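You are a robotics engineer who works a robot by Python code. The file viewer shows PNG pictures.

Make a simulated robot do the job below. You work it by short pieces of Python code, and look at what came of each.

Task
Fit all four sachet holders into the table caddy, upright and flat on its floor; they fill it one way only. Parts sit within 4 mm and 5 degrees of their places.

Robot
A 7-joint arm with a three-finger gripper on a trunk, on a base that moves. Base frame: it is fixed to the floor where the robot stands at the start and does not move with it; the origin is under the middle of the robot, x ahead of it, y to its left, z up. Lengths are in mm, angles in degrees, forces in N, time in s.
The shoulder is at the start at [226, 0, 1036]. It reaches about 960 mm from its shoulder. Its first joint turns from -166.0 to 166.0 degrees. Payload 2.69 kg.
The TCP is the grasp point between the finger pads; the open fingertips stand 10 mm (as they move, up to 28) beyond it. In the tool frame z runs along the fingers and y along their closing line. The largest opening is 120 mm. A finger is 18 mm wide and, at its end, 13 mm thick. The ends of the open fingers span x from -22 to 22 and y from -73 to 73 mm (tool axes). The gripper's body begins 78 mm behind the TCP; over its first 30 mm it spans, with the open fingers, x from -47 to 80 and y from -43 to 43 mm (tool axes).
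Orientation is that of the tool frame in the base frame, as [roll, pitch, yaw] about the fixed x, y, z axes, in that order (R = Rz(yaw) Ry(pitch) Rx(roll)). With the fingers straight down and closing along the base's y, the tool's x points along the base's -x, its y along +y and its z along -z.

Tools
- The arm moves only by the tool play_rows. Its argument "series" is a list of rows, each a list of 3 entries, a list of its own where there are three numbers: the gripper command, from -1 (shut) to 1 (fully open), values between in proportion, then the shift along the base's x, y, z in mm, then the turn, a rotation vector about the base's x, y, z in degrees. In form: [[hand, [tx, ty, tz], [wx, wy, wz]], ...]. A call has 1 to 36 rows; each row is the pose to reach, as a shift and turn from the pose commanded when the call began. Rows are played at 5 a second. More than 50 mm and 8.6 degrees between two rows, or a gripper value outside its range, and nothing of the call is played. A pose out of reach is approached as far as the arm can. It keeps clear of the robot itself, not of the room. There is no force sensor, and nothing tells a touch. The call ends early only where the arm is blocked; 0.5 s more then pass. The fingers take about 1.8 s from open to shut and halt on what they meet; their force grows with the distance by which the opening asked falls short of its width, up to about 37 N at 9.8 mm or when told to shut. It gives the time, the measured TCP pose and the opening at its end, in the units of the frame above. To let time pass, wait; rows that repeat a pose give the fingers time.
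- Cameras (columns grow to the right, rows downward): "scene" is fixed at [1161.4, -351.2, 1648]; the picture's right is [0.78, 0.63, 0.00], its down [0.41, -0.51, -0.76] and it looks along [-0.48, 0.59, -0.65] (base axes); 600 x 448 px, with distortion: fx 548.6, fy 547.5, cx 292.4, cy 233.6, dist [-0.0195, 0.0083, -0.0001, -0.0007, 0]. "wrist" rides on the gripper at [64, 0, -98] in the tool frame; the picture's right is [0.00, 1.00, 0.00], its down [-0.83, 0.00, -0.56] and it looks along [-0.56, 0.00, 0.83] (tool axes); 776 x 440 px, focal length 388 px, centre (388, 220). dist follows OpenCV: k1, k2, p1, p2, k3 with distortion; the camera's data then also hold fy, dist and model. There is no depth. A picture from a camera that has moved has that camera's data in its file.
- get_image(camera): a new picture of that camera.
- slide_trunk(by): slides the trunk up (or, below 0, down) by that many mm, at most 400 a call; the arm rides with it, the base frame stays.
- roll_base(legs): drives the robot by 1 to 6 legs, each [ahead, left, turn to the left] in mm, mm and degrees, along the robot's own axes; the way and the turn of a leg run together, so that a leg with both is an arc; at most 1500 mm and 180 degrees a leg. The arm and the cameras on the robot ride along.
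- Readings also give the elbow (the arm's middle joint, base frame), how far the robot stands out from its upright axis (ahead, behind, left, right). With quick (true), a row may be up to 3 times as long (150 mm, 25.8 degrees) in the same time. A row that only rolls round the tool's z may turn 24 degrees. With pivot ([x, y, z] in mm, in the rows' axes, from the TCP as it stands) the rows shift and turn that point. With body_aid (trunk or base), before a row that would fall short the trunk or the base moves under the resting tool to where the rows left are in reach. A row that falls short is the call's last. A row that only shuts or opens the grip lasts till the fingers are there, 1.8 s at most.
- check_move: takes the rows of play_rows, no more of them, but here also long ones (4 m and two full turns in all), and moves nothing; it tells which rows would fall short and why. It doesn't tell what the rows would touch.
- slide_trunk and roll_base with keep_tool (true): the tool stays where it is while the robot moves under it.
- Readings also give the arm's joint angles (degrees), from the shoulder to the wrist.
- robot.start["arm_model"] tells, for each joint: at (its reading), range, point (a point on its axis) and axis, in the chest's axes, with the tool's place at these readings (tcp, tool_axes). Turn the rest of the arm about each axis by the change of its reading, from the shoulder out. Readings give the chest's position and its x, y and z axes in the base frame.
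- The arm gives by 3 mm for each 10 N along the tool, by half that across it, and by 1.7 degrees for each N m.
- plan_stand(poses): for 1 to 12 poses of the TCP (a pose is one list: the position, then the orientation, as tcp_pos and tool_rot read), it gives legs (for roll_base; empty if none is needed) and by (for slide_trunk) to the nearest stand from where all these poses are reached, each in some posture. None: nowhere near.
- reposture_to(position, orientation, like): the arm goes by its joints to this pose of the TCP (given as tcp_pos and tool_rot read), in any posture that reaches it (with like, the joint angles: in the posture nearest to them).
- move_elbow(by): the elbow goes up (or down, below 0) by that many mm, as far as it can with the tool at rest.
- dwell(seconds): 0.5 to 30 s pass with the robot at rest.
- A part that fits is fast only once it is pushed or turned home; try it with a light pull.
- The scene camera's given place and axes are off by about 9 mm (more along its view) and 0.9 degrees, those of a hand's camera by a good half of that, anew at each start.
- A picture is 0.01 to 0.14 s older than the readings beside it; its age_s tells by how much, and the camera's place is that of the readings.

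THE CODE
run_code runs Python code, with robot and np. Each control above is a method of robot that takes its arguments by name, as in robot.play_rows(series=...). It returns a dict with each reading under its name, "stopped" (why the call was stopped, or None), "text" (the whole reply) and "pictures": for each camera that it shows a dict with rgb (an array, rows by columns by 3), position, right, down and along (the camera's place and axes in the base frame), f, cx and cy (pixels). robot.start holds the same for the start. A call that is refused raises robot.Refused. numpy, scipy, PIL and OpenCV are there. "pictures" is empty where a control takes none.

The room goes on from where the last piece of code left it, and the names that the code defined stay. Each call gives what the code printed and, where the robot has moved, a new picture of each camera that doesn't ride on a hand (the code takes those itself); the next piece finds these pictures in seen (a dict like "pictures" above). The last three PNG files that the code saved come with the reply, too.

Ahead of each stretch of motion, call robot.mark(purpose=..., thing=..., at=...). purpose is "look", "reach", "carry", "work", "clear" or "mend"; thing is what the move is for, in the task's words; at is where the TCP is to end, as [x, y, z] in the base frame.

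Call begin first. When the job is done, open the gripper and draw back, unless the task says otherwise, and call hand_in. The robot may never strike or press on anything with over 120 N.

Request:
begin()

```text
The code runs in /workdir/runs/start0.
time_s: 0.0
tcp_pos: [614.9, -182.6, 1089.4]
tool_rot: [-179.9, 0.1, -179.9]
finger_gap: 119.9
joint angles: [81.4, 113.5, -64.6, 99.6, -61.1, 108.7, -151.5]
elbow: [305.6, -317.3, 1192.0]
trunk travel left (down, up): [-613.0, 0.0]
robot x, y, heading: [-3.2, 4.3, 0.2]
stands out: [665.0, 306.0, 306.0, 390.0]
chest position: [125.9, -0.5, 1036.5]
chest axes: [[1.0, 0.0, 0.0], [0.0, 1.0, 0.0], [0.0, 0.0, 1.0]]
at 0 s; pictures: scene
```

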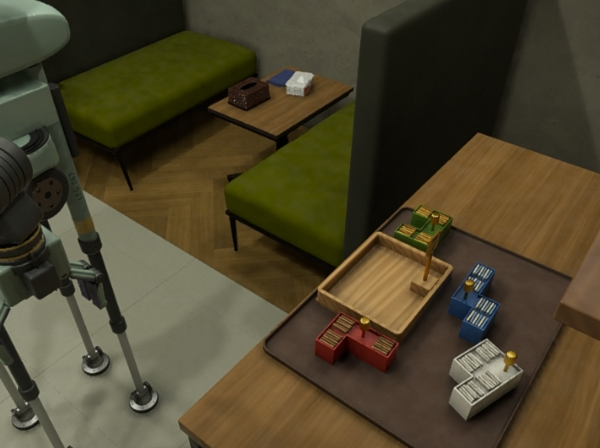

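```python
from PIL import Image
import cv2
print({k:v for k,v in robot.start.items() if k not in('pictures',)})
s=robot.get_image(camera='scene')['pictures']['scene']
w=robot.get_image(camera='wrist')['pictures']['wrist']
print({k:v for k,v in s.items() if k!='rgb'})
print({k:v for k,v in w.items() if k!='rgb'})
Image.fromarray(s['rgb']).crop((250,180,600,448)).resize((1400,1072),Image.LANCZOS).save('s.png')
Image.fromarray(w['rgb']).save('w.png')
```

```text
{'stopped': None, 'text': 'time_s: 0.0\ntcp_pos: [614.9, -182.6, 1089.4]\ntool_rot: [-179.9, 0.1, -179.9]\nfinger_gap: 119.9\njoint angles: [81.4, 113.5, -64.6, 99.6, -61.1, 108.7, -151.5]\nelbow: [305.6, -317.3, 1192.0]\ntrunk travel left (down, up): [-613.0, 0.0]\nrobot x, y, heading: [-3.2, 4.3, 0.2]\nstands out: [665.0, 306.0, 306.0, 390.0]\nchest position: [125.9, -0.5, 1036.5]\nchest axes: [[1.0, 0.0, 0.0], [0.0, 1.0, 0.0], [0.0, 0.0, 1.0]]', 'time_s': 0.0, 'tcp_pos': [614.9, -182.6, 1089.4], 'tool_rot': [-179.9, 0.1, -179.9], 'finger_gap': 119.9, 'joint angles': [81.4, 113.5, -64.6, 99.6, -61.1, 108.7, -151.5], 'elbow': [305.6, -317.3, 1192.0], 'trunk travel left (down, up)': [-613.0, 0.0], 'robot x, y, heading': [-3.2, 4.3, 0.2], 'stands out': [665.0, 306.0, 306.0, 390.0], 'chest position': [125.9, -0.5, 1036.5], 'chest axes': [[1.0, 0.0, 0.0], [0.0, 1.0, 0.0], [0.0, 0.0, 1.0]], 'arm_model': {'at': [81.41, 113.47, -64.58, 99.63, -61.08, 108.7, -151.51], 'range': [[-164.0, 164.0], [-66.0, 124.0], [-147.0, 147.0], [2.0, 147.0], [-164.0, 164.0], [-115.0, 115.0], [-172.0, 172.0]], 'point': [[100.0, 0.0, 100.0], [100.0, 0.0, 0.0], [114.8, -98.0, 43.0], [179.9, -315.8, 157.3], [285.7, -293.5, 210.5], [489.5, -183.0, 289.2], [489.6, -183.0, 219.2]], 'axis': [[0.0, 0.0, -1.0], [-0.9888, -0.1494, 0.0], [0.1371, -0.907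, 0.3983], [-0.4781, 0.2916, 0.8285], [0.8324, 0.4514, 0.3215], [-0.4765, 0.8792, -0.0006], [0.0012, -0.0001, -1.0]], 'slides': [False, False, False, False, False, False, False], 'tcp': [489.8, -183.0, 53.8], 'tool_axes': [[-1.0, 0.0005, -0.0012], [0.0005, 1.0, -0.0001], [0.0012, -0.0001, -1.0]]}}
{'position': array([1161.4, -351.2, 1648. ]), 'right': array([0.7788, 0.6273, 0.    ]), 'down': array([ 0.408 , -0.5066, -0.7595]), 'along': array([-0.4764,  0.5915, -0.6505]), 'f': 548.6, 'cx': 292.4, 'cy': 233.6, 'fy': 547.5, 'dist': array([-0.0195,  0.0083, -0.0001, -0.0007,  0.    ]), 'model': 'radial', 'age_s': 0.053}
{'position': array([ 551.5, -183.9, 1188.4]), 'right': array([-3.8e-03,  1.0e+00, -3.0e-04]), 'down': array([0.8314, 0.0034, 0.5557]), 'along': array([ 0.5557,  0.0019, -0.8314]), 'f': 387.6, 'cx': 388.0, 'cy': 220.0, 'age_s': 0.034}
at 0 s; pictures: s.png, w.png
```

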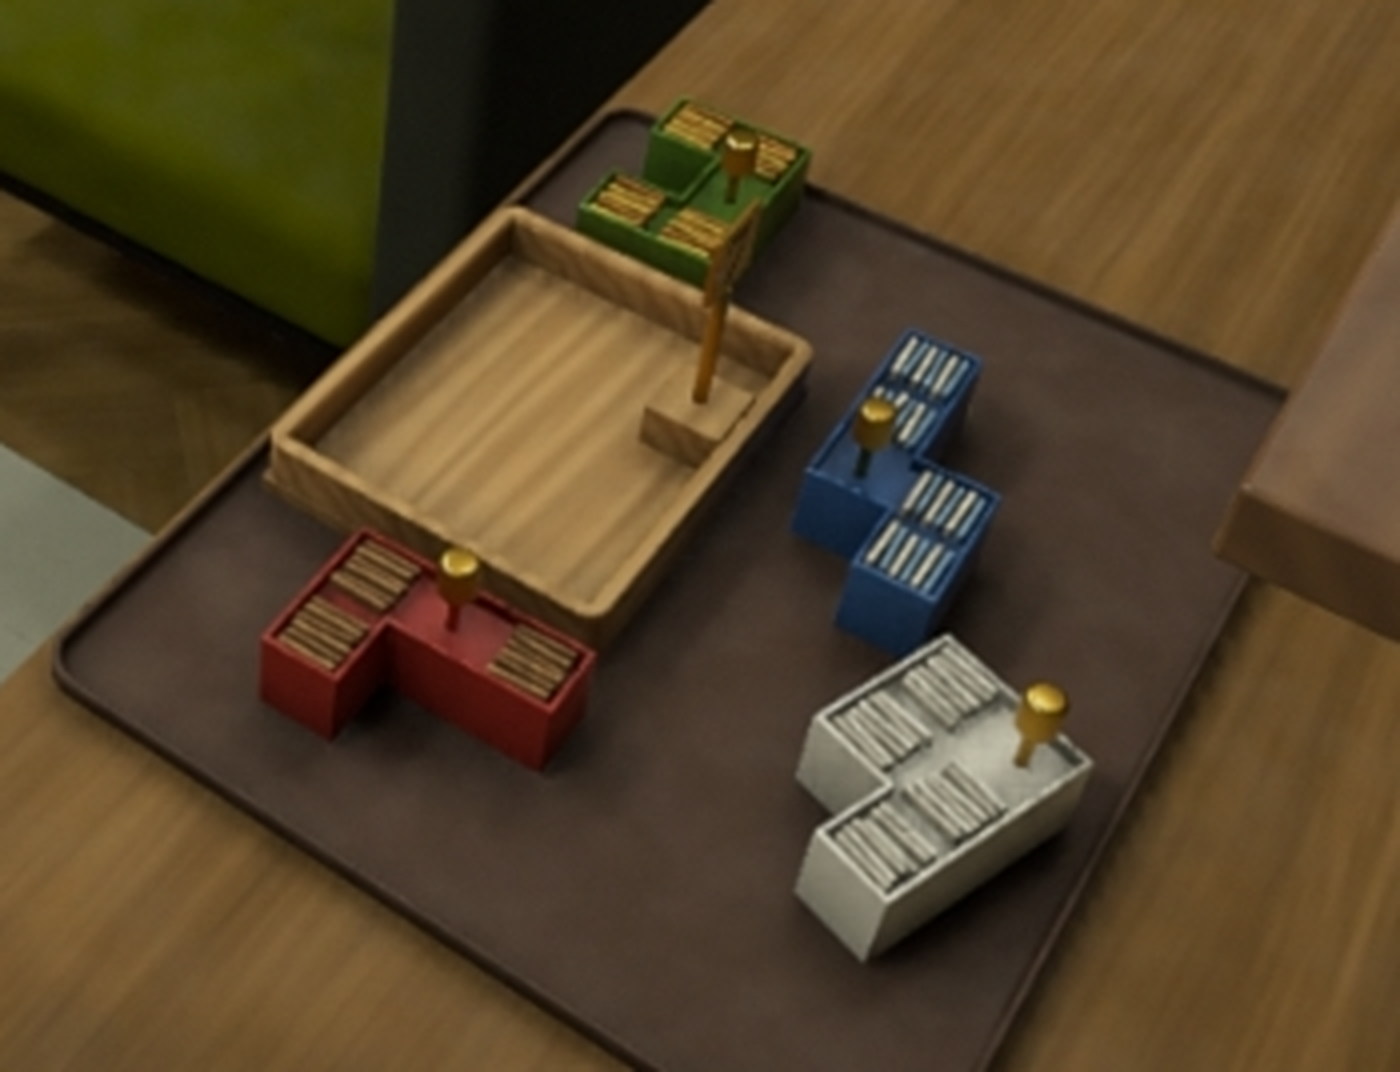

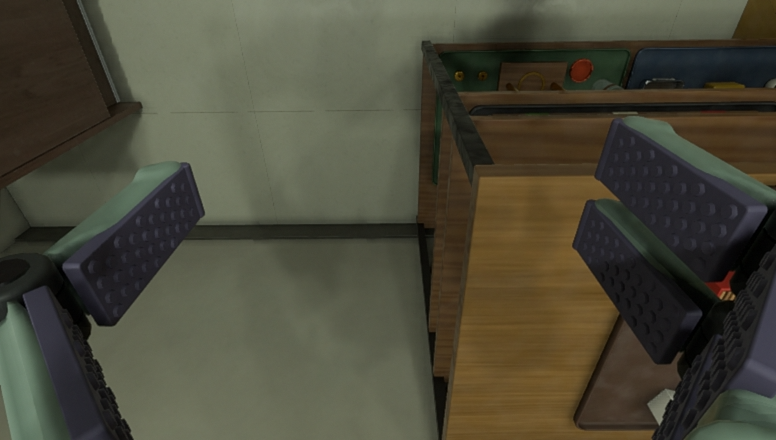

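```python
from scipy.spatial.transform import Rotation as Rot
from scipy.optimize import least_squares
def ray(c,u,v):
    fx=c['f'];fy=c.get('fy',fx)
    K=np.array([[fx,0,c['cx']],[0,fy,c['cy']],[0,0,1.]])
    d=np.array(c.get('dist',np.zeros(5)),float)
    p=cv2.undistortPoints(np.array([[[u,v]]],float),K,d)[0,0]
    r=p[0]*np.array(c['right'])+p[1]*np.array(c['down'])+np.array(c['along'])
    return r/np.linalg.norm(r)
def onz(c,u,v,z):
    r=ray(c,u,v);o=np.array(c['position']);return o+r*(z-o[2])/r[2]
def proj(c,P):
    P=np.atleast_2d(P)-np.array(c['position'])
    x=P@c['right'];y=P@c['down'];z=P@c['along']
    x=x/z;y=y/z
    d=c.get('dist',np.zeros(5));r2=x*x+y*y
    k=1+d[0]*r2+d[1]*r2*r2+d[4]*r2**3
    xd=x*k+2*d[2]*x*y+d[3]*(r2+2*x*x);yd=y*k+d[2]*(r2+2*y*y)+2*d[3]*x*y
    return np.c_[c['f']*xd+c['cx'],c.get('fy',c['f'])*yd+c['cy']]
def tri(obs):
    A=np.zeros((3,3));b=np.zeros(3)
    for c,u,v in obs:
        r=ray(c,u,v);M=np.eye(3)-np.outer(r,r);A+=M;b+=M@c['position']
    P=np.linalg.solve(A,b)
    return P,[np.round(proj(c,P)[0]-[u,v],1) for c,u,v in obs]
s0=s;w0=w
print(tri([(s,180,422),(w,478,165)]))
print(tri([(s,265,346),(w,575,425)]))
for z in (700,750,800,850,900):
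    print(z,onz(s,180,422,z).round(),onz(w,478,165,z).round(),onz(s,265,346,z).round(),onz(w,575,425,z).round())
Image.fromarray(w['rgb']).crop((400,100,776,440)).resize((1128,1020),Image.LANCZOS).save('w.png')
Image.fromarray(s['rgb']).resize((1500,1120),Image.LANCZOS).save('s.png')
```

```text
(array([720.44287738, -94.25946394, 836.05060536]), [array([ 0.3, -0.4]), array([-0.8, -0.1])])
(array([ 842.51949997,  -26.25620651, 1038.97804616]), [array([-5.6, 11.6]), array([25. , 10.9])])
700 [647. -52. 700.] [786. -59. 700.] [654. 185. 700.] [1454.  258.  700.]
750 [674. -68. 750.] [762. -71. 750.] [681. 157. 750.] [1362.  213.  750.]
800 [701. -84. 800.] [738. -84. 800.] [708. 128. 800.] [1269.  167.  800.]
850 [728. -99. 850.] [714. -97. 850.] [735. 100. 850.] [1177.  122.  850.]
900 [ 755. -115.  900.] [ 690. -110.  900.] [761.  72. 900.] [1084.   77.  900.]
at 0 s; pictures: w.png, s.png
```

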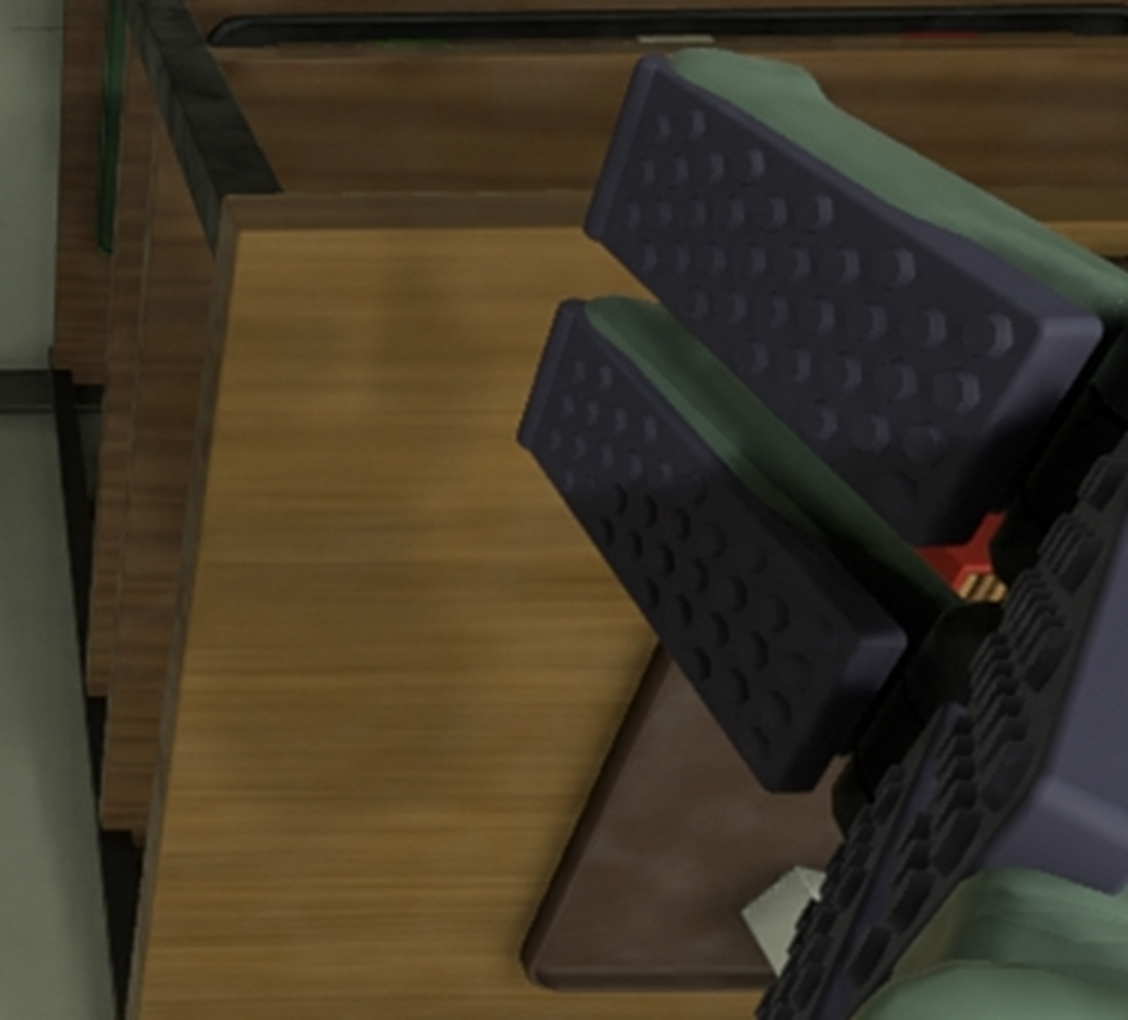

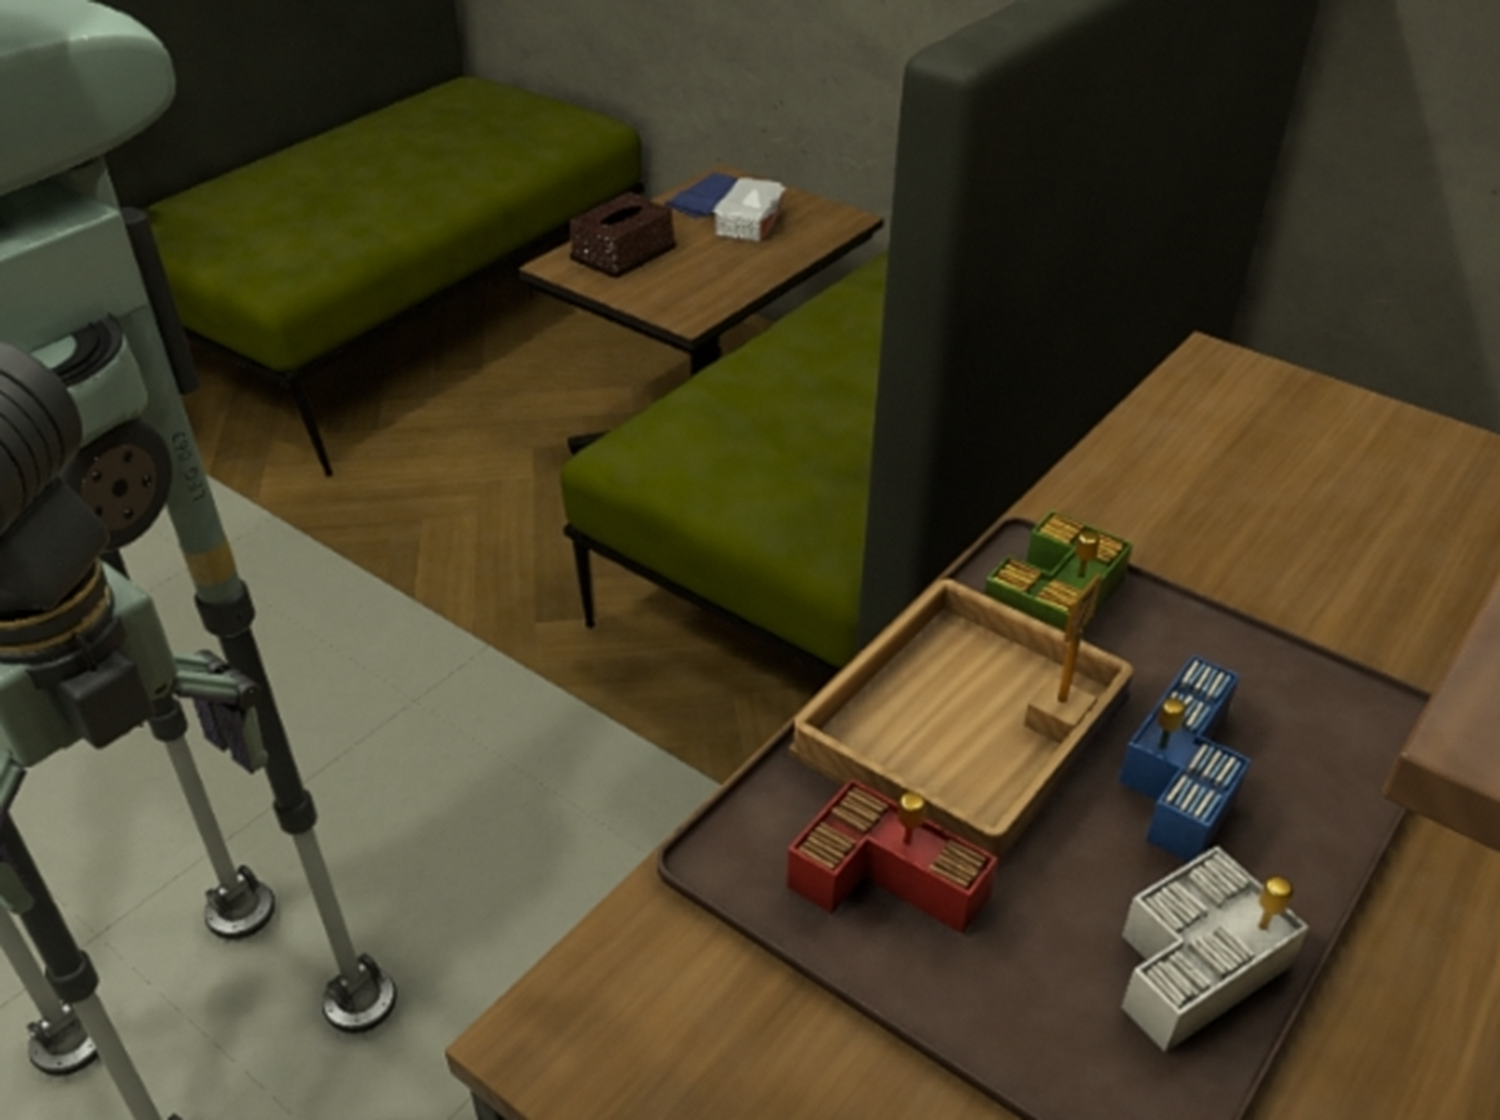

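```python
print(tri([(s,179,421),(w,480,177)]))
def ortho(c,z,x0,x1,y0,y1,sc=2.5,grid=50):
    # picture: up = +x, left = +y
    H=int((x1-x0)*sc);W=int((y1-y0)*sc)
    xs=x1-(np.arange(H)+.5)/sc;ys=y1-(np.arange(W)+.5)/sc
    X,Y=np.meshgrid(xs,ys,indexing='ij')
    uv=proj(c,np.c_[X.ravel(),Y.ravel(),np.full(X.size,z)]).astype(np.float32)
    im=cv2.remap(c['rgb'],uv[:,0].reshape(H,W),uv[:,1].reshape(H,W),cv2.INTER_CUBIC)
    if grid:
        for x in np.arange(np.ceil(x0/grid)*grid,x1,grid):
            r=int((x1-x)*sc);cv2.line(im,(0,r),(12,r),(0,255,255),1);cv2.putText(im,str(int(x)),(14,r+4),0,.45,(0,255,255),1)
            for y in np.arange(np.ceil(y0/grid)*grid,y1,grid):
                cv2.circle(im,(int((y1-y)*sc),r),1,(0,255,255),-1)
        for y in np.arange(np.ceil(y0/grid)*grid,y1,grid):
            cc=int((y1-y)*sc);cv2.line(im,(cc,0),(cc,12),(0,255,255),1);cv2.putText(im,str(int(y)),(cc-12,26),0,.45,(0,255,255),1)
    return im
Image.fromarray(ortho(s,885,700,1180,0,620,2.2)).save('o.png')
def S(u,v): return (250+(u+.5)/4-.5,180+(v+.5)/4-.5)
# vertical edges: height
for nm,top,bot in [('red',(546,708),(543,768)),('red2',(332,680),(332,738)),('white',(886,897),(866,960)),('blue',(925,602),(908,655)),('caddy',(595,618),(592,650))]:
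    b=onz(s,*S(*bot),845)
    f=lambda h:proj(s,b+[0,0,h[0]])[0]-S(*top)
    r=least_squares(f,[40]);print(nm,b.round(1),r.x,r.fun)
```

```text
(array([725.73516466, -96.58264521, 850.95367074]), [array([ 1.3, -1.4]), array([-2.9, -0.5])])
red [931.6 192.2 845. ] [41.7311656] [2.01367763 0.37832546]
red2 [850.8 147.5 845. ] [41.03267496] [1.1701175  0.09395275]
white [1082.5  194.5  845. ] [44.84747289] [0.99078773 0.38517508]
blue [1029.6  349.5  845. ] [37.33234515] [0.36774144 0.12880275]
caddy [915.2 261.6 845. ] [22.49614827] [0.83561872 0.16729888]
at 0 s; pictures: o.png
```

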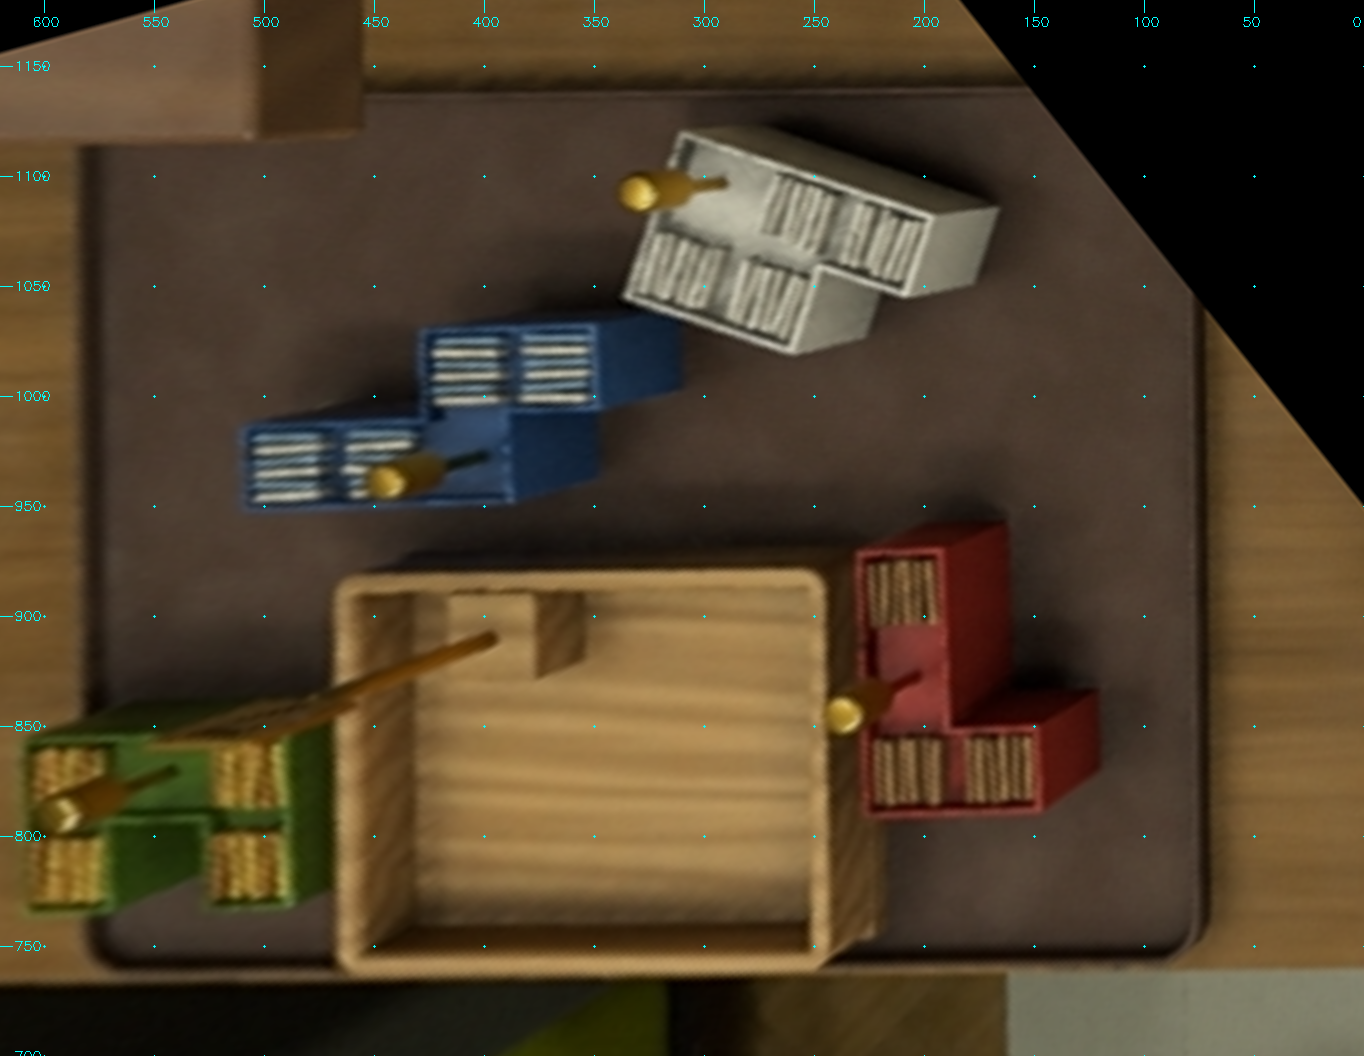

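```python
shapes={'red':[(0,0),(1,0),(-1,0),(-1,-1)],'green':[(0,0),(0,1),(0,-1),(-1,1),(-1,-1)],'blue':[(0,0),(0,1),(0,2),(1,0),(1,-1)],'white':[(0,0),(0,-1),(0,-2),(-1,0),(-1,-1)]}
def rotc(c,k):
    for _ in range(k): c=[(-y,x) for x,y in c]
    return c
def solve(post):
    free={(i,j) for i in range(4) for j in range(5)}-{post};out=[]
    def rec(names,free,sol):
        if not names: out.append(sol);return
        n=names[0]
        for k in range(4):
            c=rotc(shapes[n],k)
            for (i,j) in free:
                cs={(i+a,j+b) for a,b in c}
                if cs<=free: rec(names[1:],free-cs,sol+[(n,k*90,(i,j),cs)])
    rec(list(shapes),free,[]);return out
for post in [(3,3),(3,2),(3,4),(3,1)]:
    so=solve(post);print(post,len(so))
    for sol in so:
        g=[['#']*5 for _ in range(4)]
        for n,k,kn,cs in sol:
            print(n,k,kn)
            for (i,j) in cs:g[3-i][4-j]=n[0].upper() if (i,j)==kn else n[0]
        print('\n'.join(' '.join(r) for r in g))
print('bench leg',onz(s,236,250,0).round(),'bench corner',[onz(s,226,190,z).round() for z in (400,450,500)])
print('robot feet',onz(s,143,400,20).round(),onz(s,95,364,20).round(),onz(s,25,417,20).round())
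print('floor edge',onz(s,290,312,0).round(),onz(s,90,192,0).round())
print('table far corner',onz(s,478,133,840).round())
for z in (900,1000,1100,1200,1300): print(z,'divider top',onz(s,364,25,z).round(),onz(s,388,32,z).round(),'shelf',onz(s,561,303,z).round(),onz(s,599,240,z).round(),onz(s,599,320,z).round())
print('seat/divider',[onz(s,354,103,z).round() for z in (400,450,500)],[onz(s,344,265,z).round() for z in (250,300,350)])
```

```text
(3, 3) 1
red 270 (3, 1)
green 270 (1, 0)
blue 0 (0, 2)
white 90 (1, 4)
w # r R r
w w r g g
W w b b G
b b B g g
(3, 2) 0
(3, 4) 1
red 0 (1, 4)
green 0 (3, 1)
blue 270 (1, 3)
white 90 (0, 1)
# b g G g
r b g w g
R B b w w
r r b W w
(3, 1) 0
bench leg [-171.  902.    0.] bench corner [array([-114.,  825.,  400.]), array([-63., 778., 450.]), array([-12., 730., 500.])]
robot feet [119. 140.  20.] [-130.  127.   20.] [-133. -147.   20.]
floor edge [247. 769.   0.] [-1050.   756.     0.]
table far corner [ 707. 1070.  840.]
900 divider top [  60. 1450.  900.] [ 169. 1445.  900.] shelf [1120.  485.  900.] [1123.  713.  900.] [1187.  487.  900.]
1000 divider top [ 208. 1209. 1000.] [ 302. 1205. 1000.] shelf [1126.  374. 1000.] [1129.  571. 1000.] [1184.  375. 1000.]
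1100 divider top [ 355.  968. 1100.] [ 434.  965. 1100.] shelf [1131.  262. 1100.] [1134.  429. 1100.] [1180.  263. 1100.]
1200 divider top [ 502.  727. 1200.] [ 567.  725. 1200.] shelf [1137.  150. 1200.] [1139.  286. 1200.] [1177.  151. 1200.]
1300 divider top [ 649.  487. 1300.] [ 700.  484. 1300.] shelf [1142.   38. 1300.] [1144.  144. 1300.] [1173.   39. 1300.]
seat/divider [array([-132., 1732.,  400.]), array([ -80., 1649.,  450.]), array([ -29., 1565.,  500.])] [array([397., 901., 250.]), array([424., 856., 300.]), array([451., 811., 350.])]
at 0 s; pictures: none, as the robot has not moved
```

```python
R0=Rot.from_euler('xyz',[180,0,180],degrees=True)
def Rof(psi,pitch=0): return Rot.from_euler('z',psi,degrees=True)*Rot.from_euler('y',-pitch,degrees=True)*R0
def pose(p,psi): return list(map(float,p))+list(map(float,Rof(psi).as_euler('xyz',degrees=True)))
P=[pose([828,547,920],0),pose([810,275,925],-90),pose([970,405,920],-90),pose([770,355,925],-90),pose([1097,295,920],-150),pose([1097,295,1000],-150),pose([810,435,925],-42),pose([873,205,920],-180),pose([890,315,925],-270),pose([770,355,1040],-90)]
print(robot.plan_stand(poses=P)['text'])
am=robot.start['arm_model']
def fk(q):
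    R=np.eye(3);t=np.zeros(3);pts=[]
    for a,p,ax,qq in zip(am['at'],am['point'],am['axis'],q):
        p=np.array(p);pts.append(R@p+t)
        Ri=Rot.from_rotvec(np.array(ax)/np.linalg.norm(ax)*np.radians(qq-a)).as_matrix()
        t=t+R@(p-Ri@p);R=R@Ri
    return R@np.array(am['tcp'])+t,R@np.array(am['tool_axes']).T,pts
def ik(p,Rt,chest,q0):
    lo=np.array(am['range'])[:,0].copy();hi=np.array(am['range'])[:,1].copy();lo[6]=-400;hi[6]=400
    def f(q):
        t,R,pts=fk(q)
        return np.r_[t+chest-p,200*Rot.from_matrix(R@Rt.as_matrix().T).as_rotvec(),0.02*(q-q0)]
    r=least_squares(f,q0,bounds=(lo,hi));return r.x,np.abs(r.fun[:6]).max(),fk(r.x)[2][3]+chest
for b in [(250,320),(280,250)]:
    ch=np.array([126+b[0],b[1],1036.5]);q=np.array(am['at'])
    for p,psi,pit in [([850,330,1110],0,45),([828,547,920],0,0),([810,275,925],-90,0),([970,405,920],-90,0),([770,355,925],-90,0),([1097,295,980],-150,0),([810,435,925],-42,0),([873,205,920],-180,0),([890,315,925],-270,0)]:
        q,e,el=ik(np.array(p),Rof(psi,pit),ch,q);print(b,p,psi,q.round(),round(e,1),el.round())
```

```text
legs: [[375.0, 75.0, 0.0]]
by: 0.0
(250, 320) [850, 330, 1110] 0 [  78.  109.  -44.  139.  -85.   88. -109.] 0.0 [5.690e+02 1.000e+00 1.179e+03]
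(250, 320) [828, 547, 920] 0 [ 28. 103. -79. 117. -73.  93. -89.] 0.0 [ 801.  188. 1124.]
(250, 320) [810, 275, 925] -90 [ 77. 106. -75. 132. -68.  90. -34.] 0.0 [ 584.   -7. 1148.]
(250, 320) [970, 405, 920] -90 [ 42. 106. -86. 100. -73.  91. -31.] 0.0 [ 755.  114. 1140.]
(250, 320) [770, 355, 925] -90 [ 67. 105. -71. 139. -66.  90. -16.] 0.0 [ 642.   17. 1143.]
(250, 320) [1097, 295, 980] -150 [ 36. 108. -88.  64. -75. 100.   0.] 0.0 [ 774.  147. 1147.]
(250, 320) [810, 435, 925] -42 [ 46.  96. -71. 129. -73. 100. -53.] 0.0 [ 748.   87. 1085.]
(250, 320) [873, 205, 920] -180 [ 78. 105. -80. 118. -72.  91.  42.] 0.0 [ 583.  -11. 1137.]
(250, 320) [890, 315, 925] -270 [ 64. 124. -90. 118. -59.  75. 139.] 0.0 [ 638.   67. 1238.]
(280, 250) [850, 330, 1110] 0 [ 70. 119. -42. 141. -80.  88. -95.] 0.0 [ 630.  -25. 1236.]
(280, 250) [828, 547, 920] 0 [ 16. 105. -82. 113. -73.  91. -82.] 0.0 [ 848.  186. 1137.]
(280, 250) [810, 275, 925] -90 [ 69. 110. -73. 137. -64.  86. -20.] 0.0 [ 655.  -52. 1169.]
(280, 250) [970, 405, 920] -90 [ 35. 109. -87. 103. -71.  89. -22.] 0.0 [ 805.   83. 1153.]
(280, 250) [770, 355, 925] -90 [ 55. 110. -71. 140. -63.  86.  -2.] 0.0 [ 727.   -4. 1168.]
(280, 250) [1097, 295, 980] -150 [ 34. 110. -89.  74. -71.  97.  11.] 0.0 [ 805.   89. 1162.]
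(280, 250) [810, 435, 925] -42 [ 35. 100. -73. 128. -72.  96. -42.] 0.0 [ 815.   77. 1109.]
(280, 250) [873, 205, 920] -180 [ 75. 113. -81. 126. -66.  83.  52.] 0.0 [ 626.  -58. 1183.]
(280, 250) [890, 315, 925] -270 [ 57. 124. -87. 122. -59.  75. 152.] 0.0 [ 697.   19. 1239.]
at 0 s; pictures: scene
```

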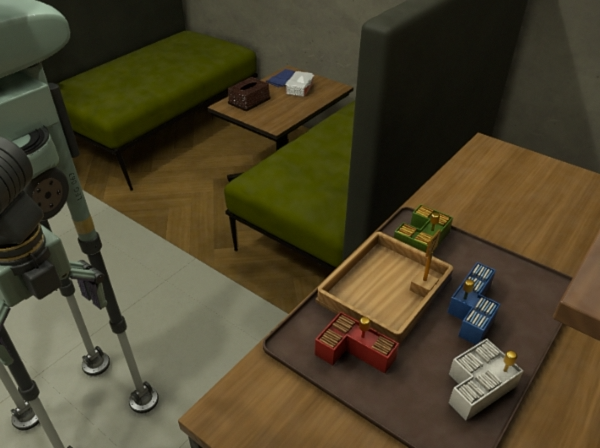

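```python
LOG=[]
def snap(cam,n=3,tag=None):
    rs=[robot.get_image(camera=cam) for _ in range(n)]
    c=dict(rs[-1]['pictures'][cam]);c['rgbf']=np.mean([r['pictures'][cam]['rgb'].astype(np.float32) for r in rs],0)
    c['rgb']=c['rgbf'].round().astype(np.uint8);c['tag']=tag;c['cam']=cam
    for k in('tcp_pos','tool_rot','finger_gap'): c[k]=rs[-1].get(k)
    LOG.append(c);return c
s0=snap('scene',6,'s0');w0=snap('wrist',2,'w0');print(w0['tcp_pos'])
robot.mark(purpose='reach',thing='sachet holders',at=[840,137,1089])
r=robot.roll_base(legs=[[228,316,0]]);print(r['text'])
w1=snap('wrist',3,'w1');Image.fromarray(w1['rgb']).resize((1552,880),Image.LANCZOS).save('w.png')
```

```text
None
time_s: 3.7
tcp_pos: [840.6, 136.6, 1090.3]
tool_rot: [-180.0, 0.2, -179.9]
finger_gap: 119.9
joint angles: [80.2, 111.4, -63.0, 99.5, -62.7, 110.9, -150.3]
elbow: [537.3, -2.9, 1182.7]
trunk travel left (down, up): [-612.0, 1.0]
robot x, y, heading: [228.9, 319.0, 0.3]
stands out: [665.0, 306.0, 306.0, 392.0]
chest position: [351.0, 316.4, 1035.9]
chest axes: [[1.0, 0.0045, 0.0001], [-0.0045, 1.0, 0.0002], [-0.0001, -0.0002, 1.0]]
at 4 s; pictures: scene, w.png
```

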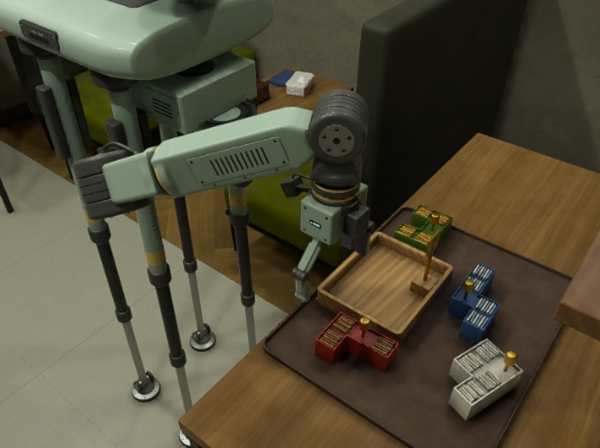

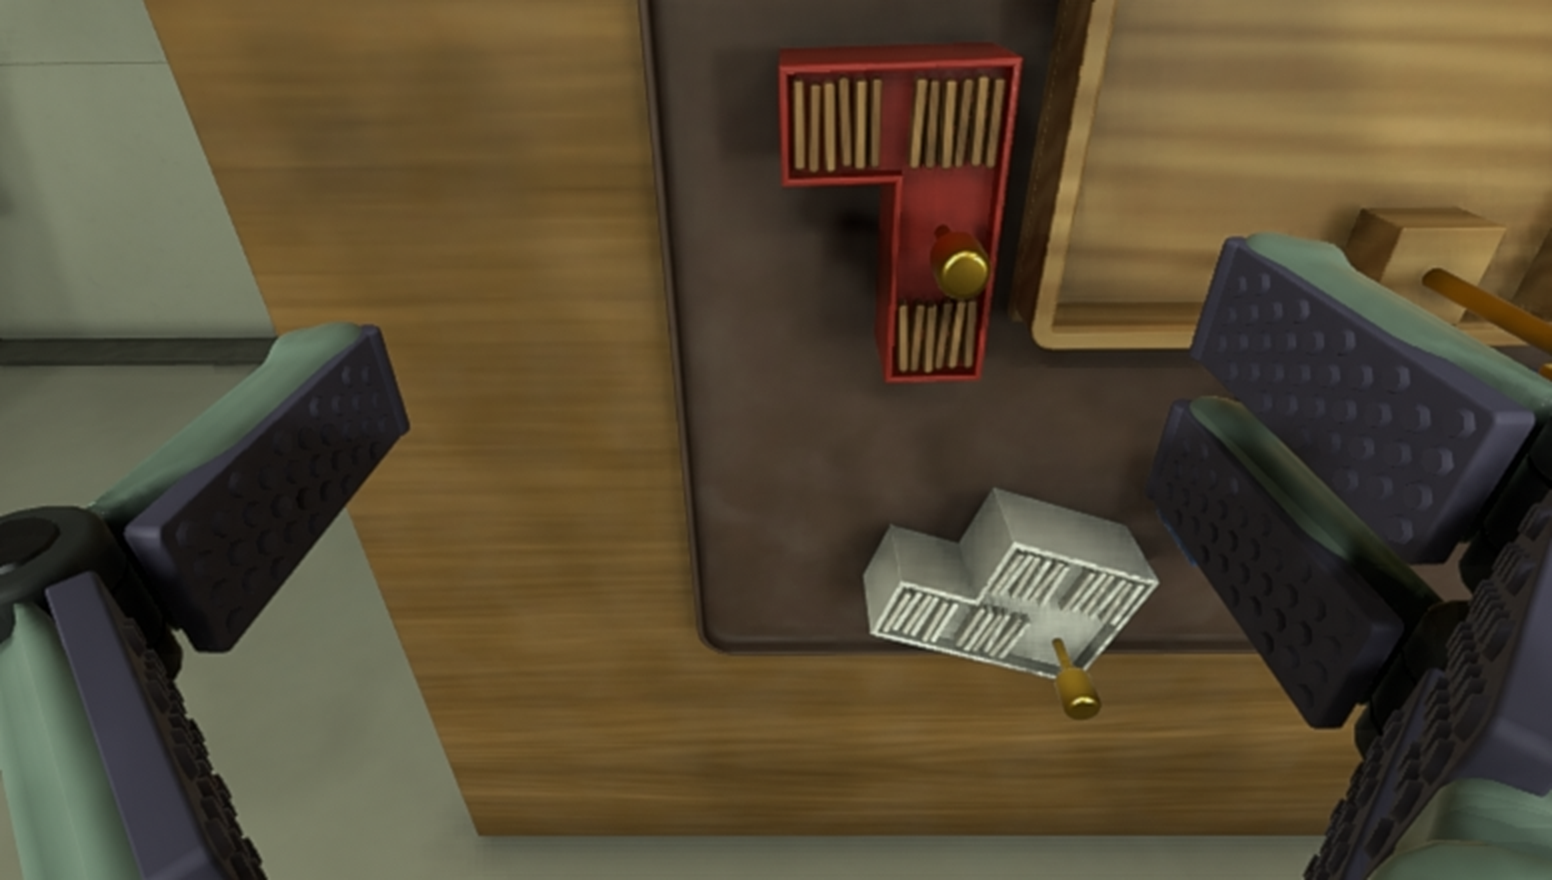

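```python
def W2(u,v): return ((u+.5)/2-.5,(v+.5)/2-.5)
pts={'red a':((262,637),(781,66)),'red b':((332,680),(784,185)),'red c':((546,708),(887,380)),'red d':((597,655),(981,378)),'red e':((366,530),(1021,58)),
'red knob top':((458,562),(965,272)),'white knob top':((1044,697),(1082,706)),'white a':((813,720),(1015,543)),'white b':((948,635),(1158,581)),'white c':((886,897),(870,633)),'white bot':((797,775),(995,488)),'white bot2':((797,888),(891,525)),
'block a':((645,403),(1402,227)),'block bot':((640,441),(1360,208)),'rim in':((590,606),(1055,326))}
for k,(a,b) in pts.items():
    P,e=tri([(s0,*S(*a)),(w1,*W2(*b))]);print(k,P.round(1),e)
Image.fromarray(s0['rgb']).crop((390,195,470,305)).resize((880,1210),Image.BICUBIC).save('s.png')
s1=snap('scene',3,'s1')
Image.fromarray(s1['rgb']).crop((250,80,420,320)).resize((850,1200),Image.BICUBIC).save('s1.png')
print(w1['position'],w1['right'],w1['down'],w1['along'])
```

```text
red a [818.6 136.4 901. ] [array([-0.,  0.]), array([0., 0.])]
red b [856.7 136.9 902.5] [array([ 0.8, -0.2]), array([-1.4, -1.5])]
red c [935.2 180.1 905.4] [array([ 1.3, -0.7]), array([-2.3, -1.9])]
red d [936.2 220.3 901.4] [array([ 1.2, -0.8]), array([-2.4, -1.8])]
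red e [816.  218.5 895.2] [array([ 0.1, -0. ]), array([-0.2, -0.2])]
red knob top [875.9 198.5 936.6] [array([ 0.9, -0.5]), array([-1.9, -1.6])]
white knob top [1096.9  284.8  941.9] [array([ 1.6, -2.1]), array([-3.9, -2.8])]
white a [1023.9  247.8  904.1] [array([ 2.1, -2. ]), array([-4.2, -2.9])]
white b [1048.4  323.9  904.6] [array([ 1.5, -2. ]), array([-4.1, -2.4])]
white c [1083.8  183.9  908.6] [array([ 1.4, -1.1]), array([-2.1, -1.7])]
white bot [1023.6  249.2  862.1] [array([ 1.5, -1.3]), array([-2.7, -1.9])]
white bot2 [1049.   197.3  863.4] [array([ 1.3, -0.9]), array([-1.9, -1.5])]
block a [873.  374.1 893.2] [array([ 0.9, -1.2]), array([-4.1, -1.4])]
block bot [874.  375.4 866.1] [array([ 0.9, -1.1]), array([-3.6, -1.4])]
rim in [916.7 250.4 890.8] [array([ 1.3, -1. ]), array([-2.8, -2. ])]
[ 777.7  134.6 1188.9] [-9.5e-03  1.0e+00 -4.0e-04] [0.8303 0.0081 0.5572] [ 0.5571  0.0049 -0.8304]
at 4 s; pictures: s.png, s1.png
```

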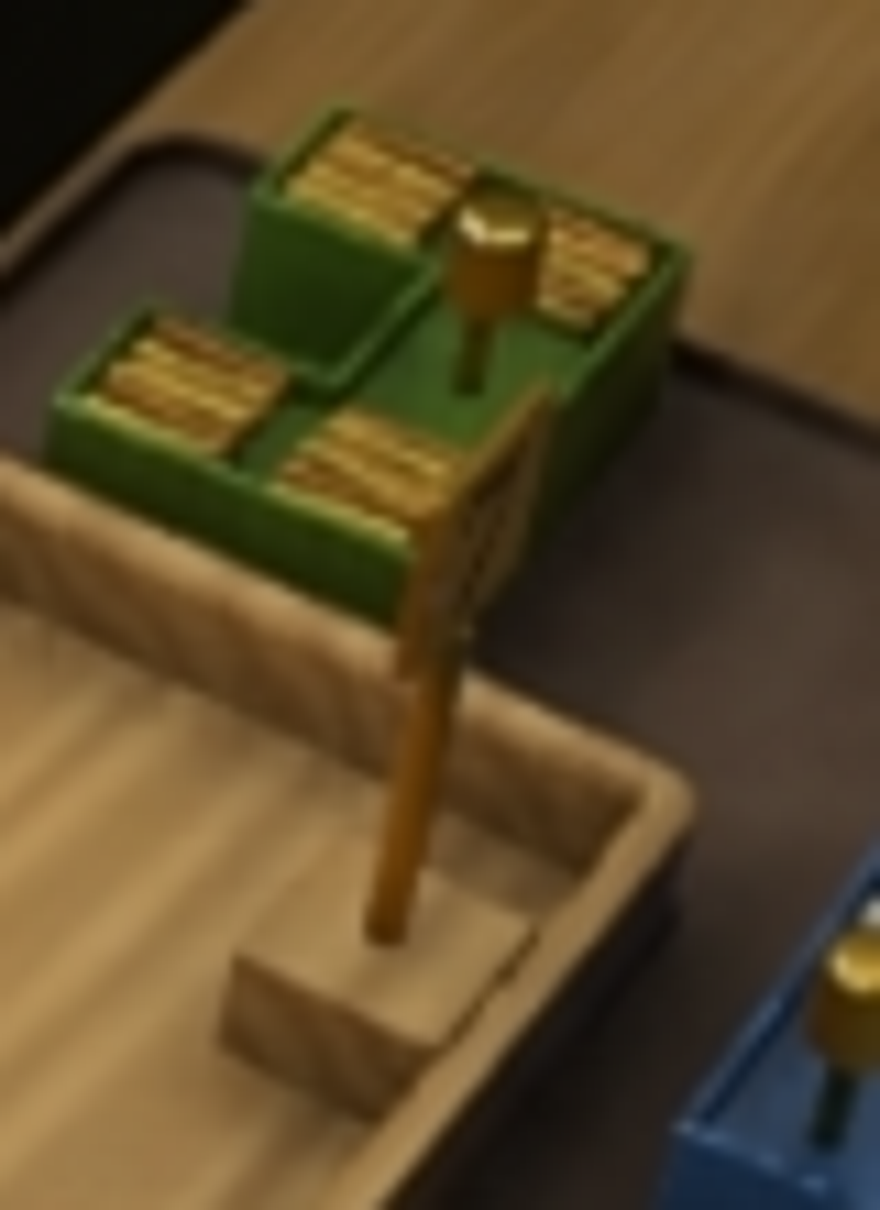

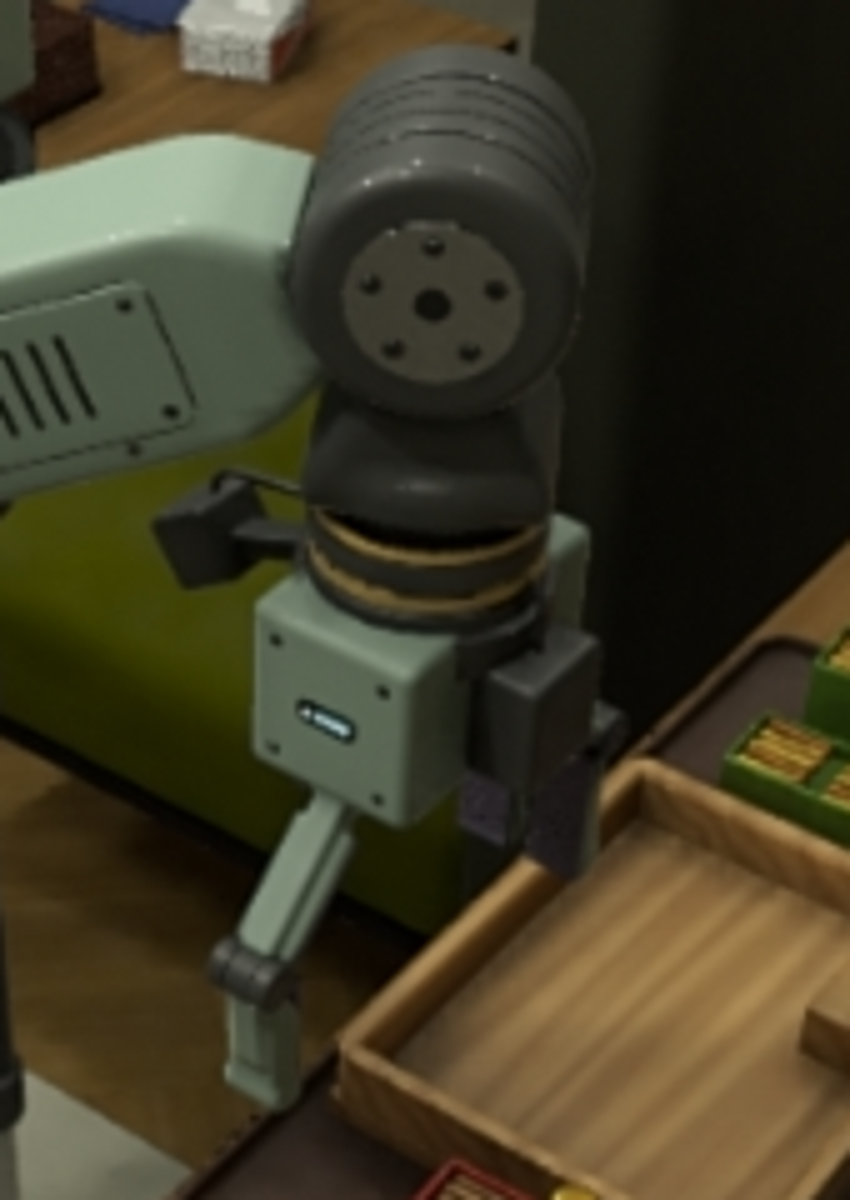

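```python
def S11(u,v): return (390+(u+.5)/11-.5,195+(v+.5)/11-.5)
b=onz(s0,*S11(386,935),893);print('post base',b.round(1))
for nm,uv in [('top near',(425,515)),('top far',(550,378)),('low near',(402,672))]:
    r=least_squares(lambda p:proj(s0,[b[0],p[0],p[1]])[0]-S11(*uv),[b[1],1000]);print(nm,r.x.round(1))
print('green knob',onz(s0,*S11(498,220),938).round(1),'blue knob',onz(s0,*S(876,408),938).round(1))
from scipy.spatial.transform import Slerp
from scipy.interpolate import PchipInterpolator
def G(gap): return float(np.clip(gap/60.-1,-1,1))
CMD={'p':np.array([840.6,136.6,1090.3]),'psi':0.2,'pitch':0.,'g':1.}
def mkrows(wps,vmax=38,wmax=7.5,nmin=3,ease=True):
    # wps: (xyz,psi,pitch,g); smooth path through them from the commanded pose
    Q=[np.r_[CMD['p'],CMD['psi'],CMD['pitch'],CMD['g']]]+[np.r_[np.array(p,float),a,b,g] for p,a,b,g in wps];Q=np.array(Q)
    d=np.diff(Q,axis=0)
    L=np.maximum.reduce([np.linalg.norm(d[:,:3],axis=1)/vmax,np.hypot(d[:,3],d[:,4])/wmax,np.abs(d[:,5])/0.22,np.full(len(d),.3)])
    T=np.r_[0,np.cumsum(L)];f=PchipInterpolator(T,Q) if len(Q)>2 else (lambda t:Q[0]+np.outer(t/T[-1],Q[1]-Q[0]))
    n=max(nmin,int(np.ceil(T[-1]))+1)
    Rc=Rof(CMD['psi'],CMD['pitch'])
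    while True:
        w=np.ones(n)
        if ease and n>=3: w[0]=.55;w[-1]=.4
        if ease and n>=6: w[1]=.9;w[-2]=.8
        t=np.cumsum(w)/w.sum()*T[-1];X=f(t);X[-1]=Q[-1]
        Rs=[Rc]+[Rof(x[3],x[4]) for x in X];Ps=np.vstack([Q[0,:3],X[:,:3]])
        if np.linalg.norm(np.diff(Ps,axis=0),axis=1).max()<min(48,vmax*1.25) and max(np.degrees((b*a.inv()).magnitude()) for a,b in zip(Rs,Rs[1:]))<8.4: break
        n+=1
    rows=[[float(np.clip(x[5],-1,1)),[float(v) for v in x[:3]-Q[0,:3]],[float(v) for v in (R*Rc.inv()).as_rotvec(degrees=True)]] for x,R in zip(X,Rs[1:])]
    return rows,Q[-1]
LAST={}
def go(wps,extra=0,**k):
    rows,q=mkrows(wps,**k);rows+= [rows[-1]]*extra
    r=robot.play_rows(series=rows)
    CMD.update(p=q[:3].copy(),psi=q[3],pitch=q[4],g=q[5]);LAST.clear();LAST.update(r)
    Rm=Rot.from_euler('xyz',r['tool_rot'],degrees=True)
    print(len(rows),'rows; stopped:',r['stopped'],'tcp',r['tcp_pos'],'err',(np.array(r['tcp_pos'])-q[:3]).round(1),(Rm*Rof(q[3],q[4]).inv()).as_rotvec(degrees=True).round(2),'gap',r['finger_gap'],'q',r['joint angles'],'elbow',r['elbow'])
    return r
def chk(wps,**k):
    rows,q=mkrows(wps,**k);print(len(rows),robot.check_move(series=rows)['text'])
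chk([([850,320,1115],0,42,1)])
print(robot.get_image(camera='wrist')['text'])
```

```text
post base [892.9 389.1 893. ]
top near [ 364.5 1008.3]
top far [ 407.2 1009.1]
low near [369.3 970.4]
green knob [833.6 527.5 938. ] blue knob [973.7 390.2 938. ]
7 every row is in reach
taken
at 4 s; pictures: scene
```

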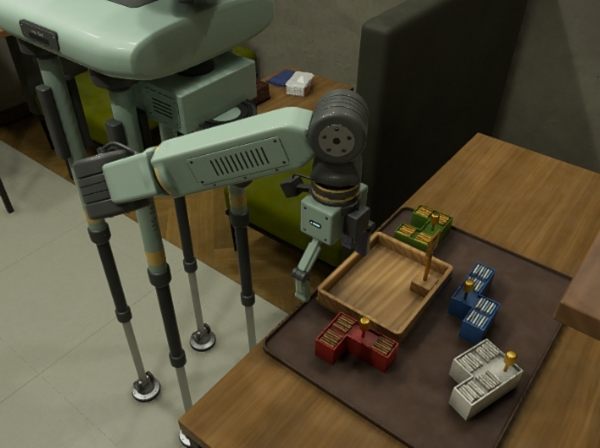

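```python
robot.mark(purpose='look',thing='shelf above the white sachet holder',at=[850,320,1110])
r=go([([850,320,1110],0,42,1)])
w2=snap('wrist',3,'w2');Image.fromarray(w2['rgb']).resize((1552,880),Image.LANCZOS).save('w.png')
print(w2['position'],w2['right'],w2['down'],w2['along'])
```

```text
7 rows; stopped: None tcp [850.0, 322.2, 1111.1] err [0.  2.2 1.1] [-0.15 -0.1   0.17] gap 119.9 q [78.2, 111.8, -47.9, 133.6, -83.5, 84.5, -113.4] elbow [549.6, 7.0, 1193.4]
[ 738.5  321.5 1139.9] [-0.0075  1.     -0.0041] [0.2447 0.0058 0.9696] [ 0.9696  0.0062 -0.2447]
at 6 s; pictures: scene, w.png
```

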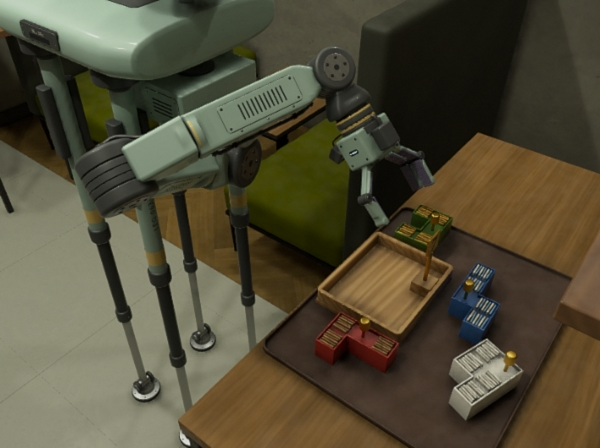

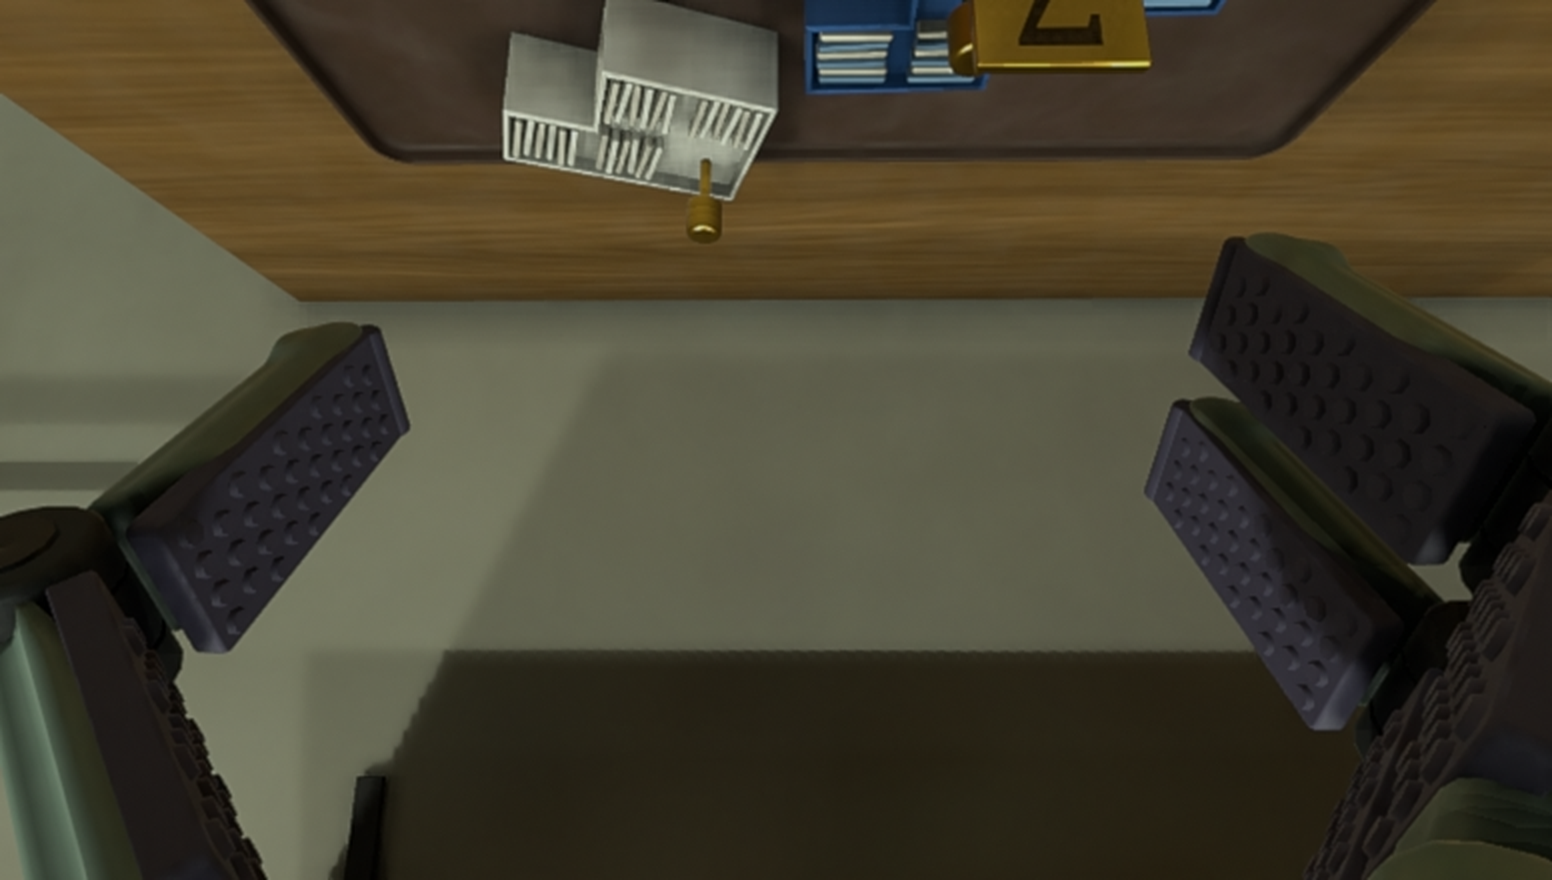

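```python
for uv in [(776,878),(370,776),(900,298)]:
    rr=ray(w2,*W2(*uv));print([(w2['position']+rr*(x-w2['position'][0])/rr[0]).round() for x in (1140,1390)])
robot.mark(purpose='reach',thing='green sachet holder',at=[833,530,930])
r=go([([822,470,1070],0,12,G(75)),([816,529,1000],0,0,G(56))])
w3=snap('wrist',3,'w3');Image.fromarray(w3['rgb']).resize((1552,880),Image.LANCZOS).save('w.png')
print(w3['position'],w3['right'],w3['down'],w3['along'])
```

```text
[array([1140.,  325., 1250.]), array([1390.,  327., 1318.])]
[array([1140.,  130., 1206.]), array([1390.,   10., 1247.])]
[array([1140.,  393.,  956.]), array([1390.,  438.,  841.])]
8 rows; stopped: None tcp [816.2, 529.4, 998.8] err [ 0.2  0.4 -1.2] [-0.1 -0.2 -0.1] gap 55.8 q [31.1, 111.5, -73.5, 111.1, -64.1, 96.7, -95.0] elbow [754.8, 176.4, 1175.0]
[ 752.1  528.4 1095.7] [-0.0024  1.     -0.0044] [0.8297 0.0045 0.5582] [ 0.5582 -0.0024 -0.8297]
at 8 s; pictures: scene, w.png
```

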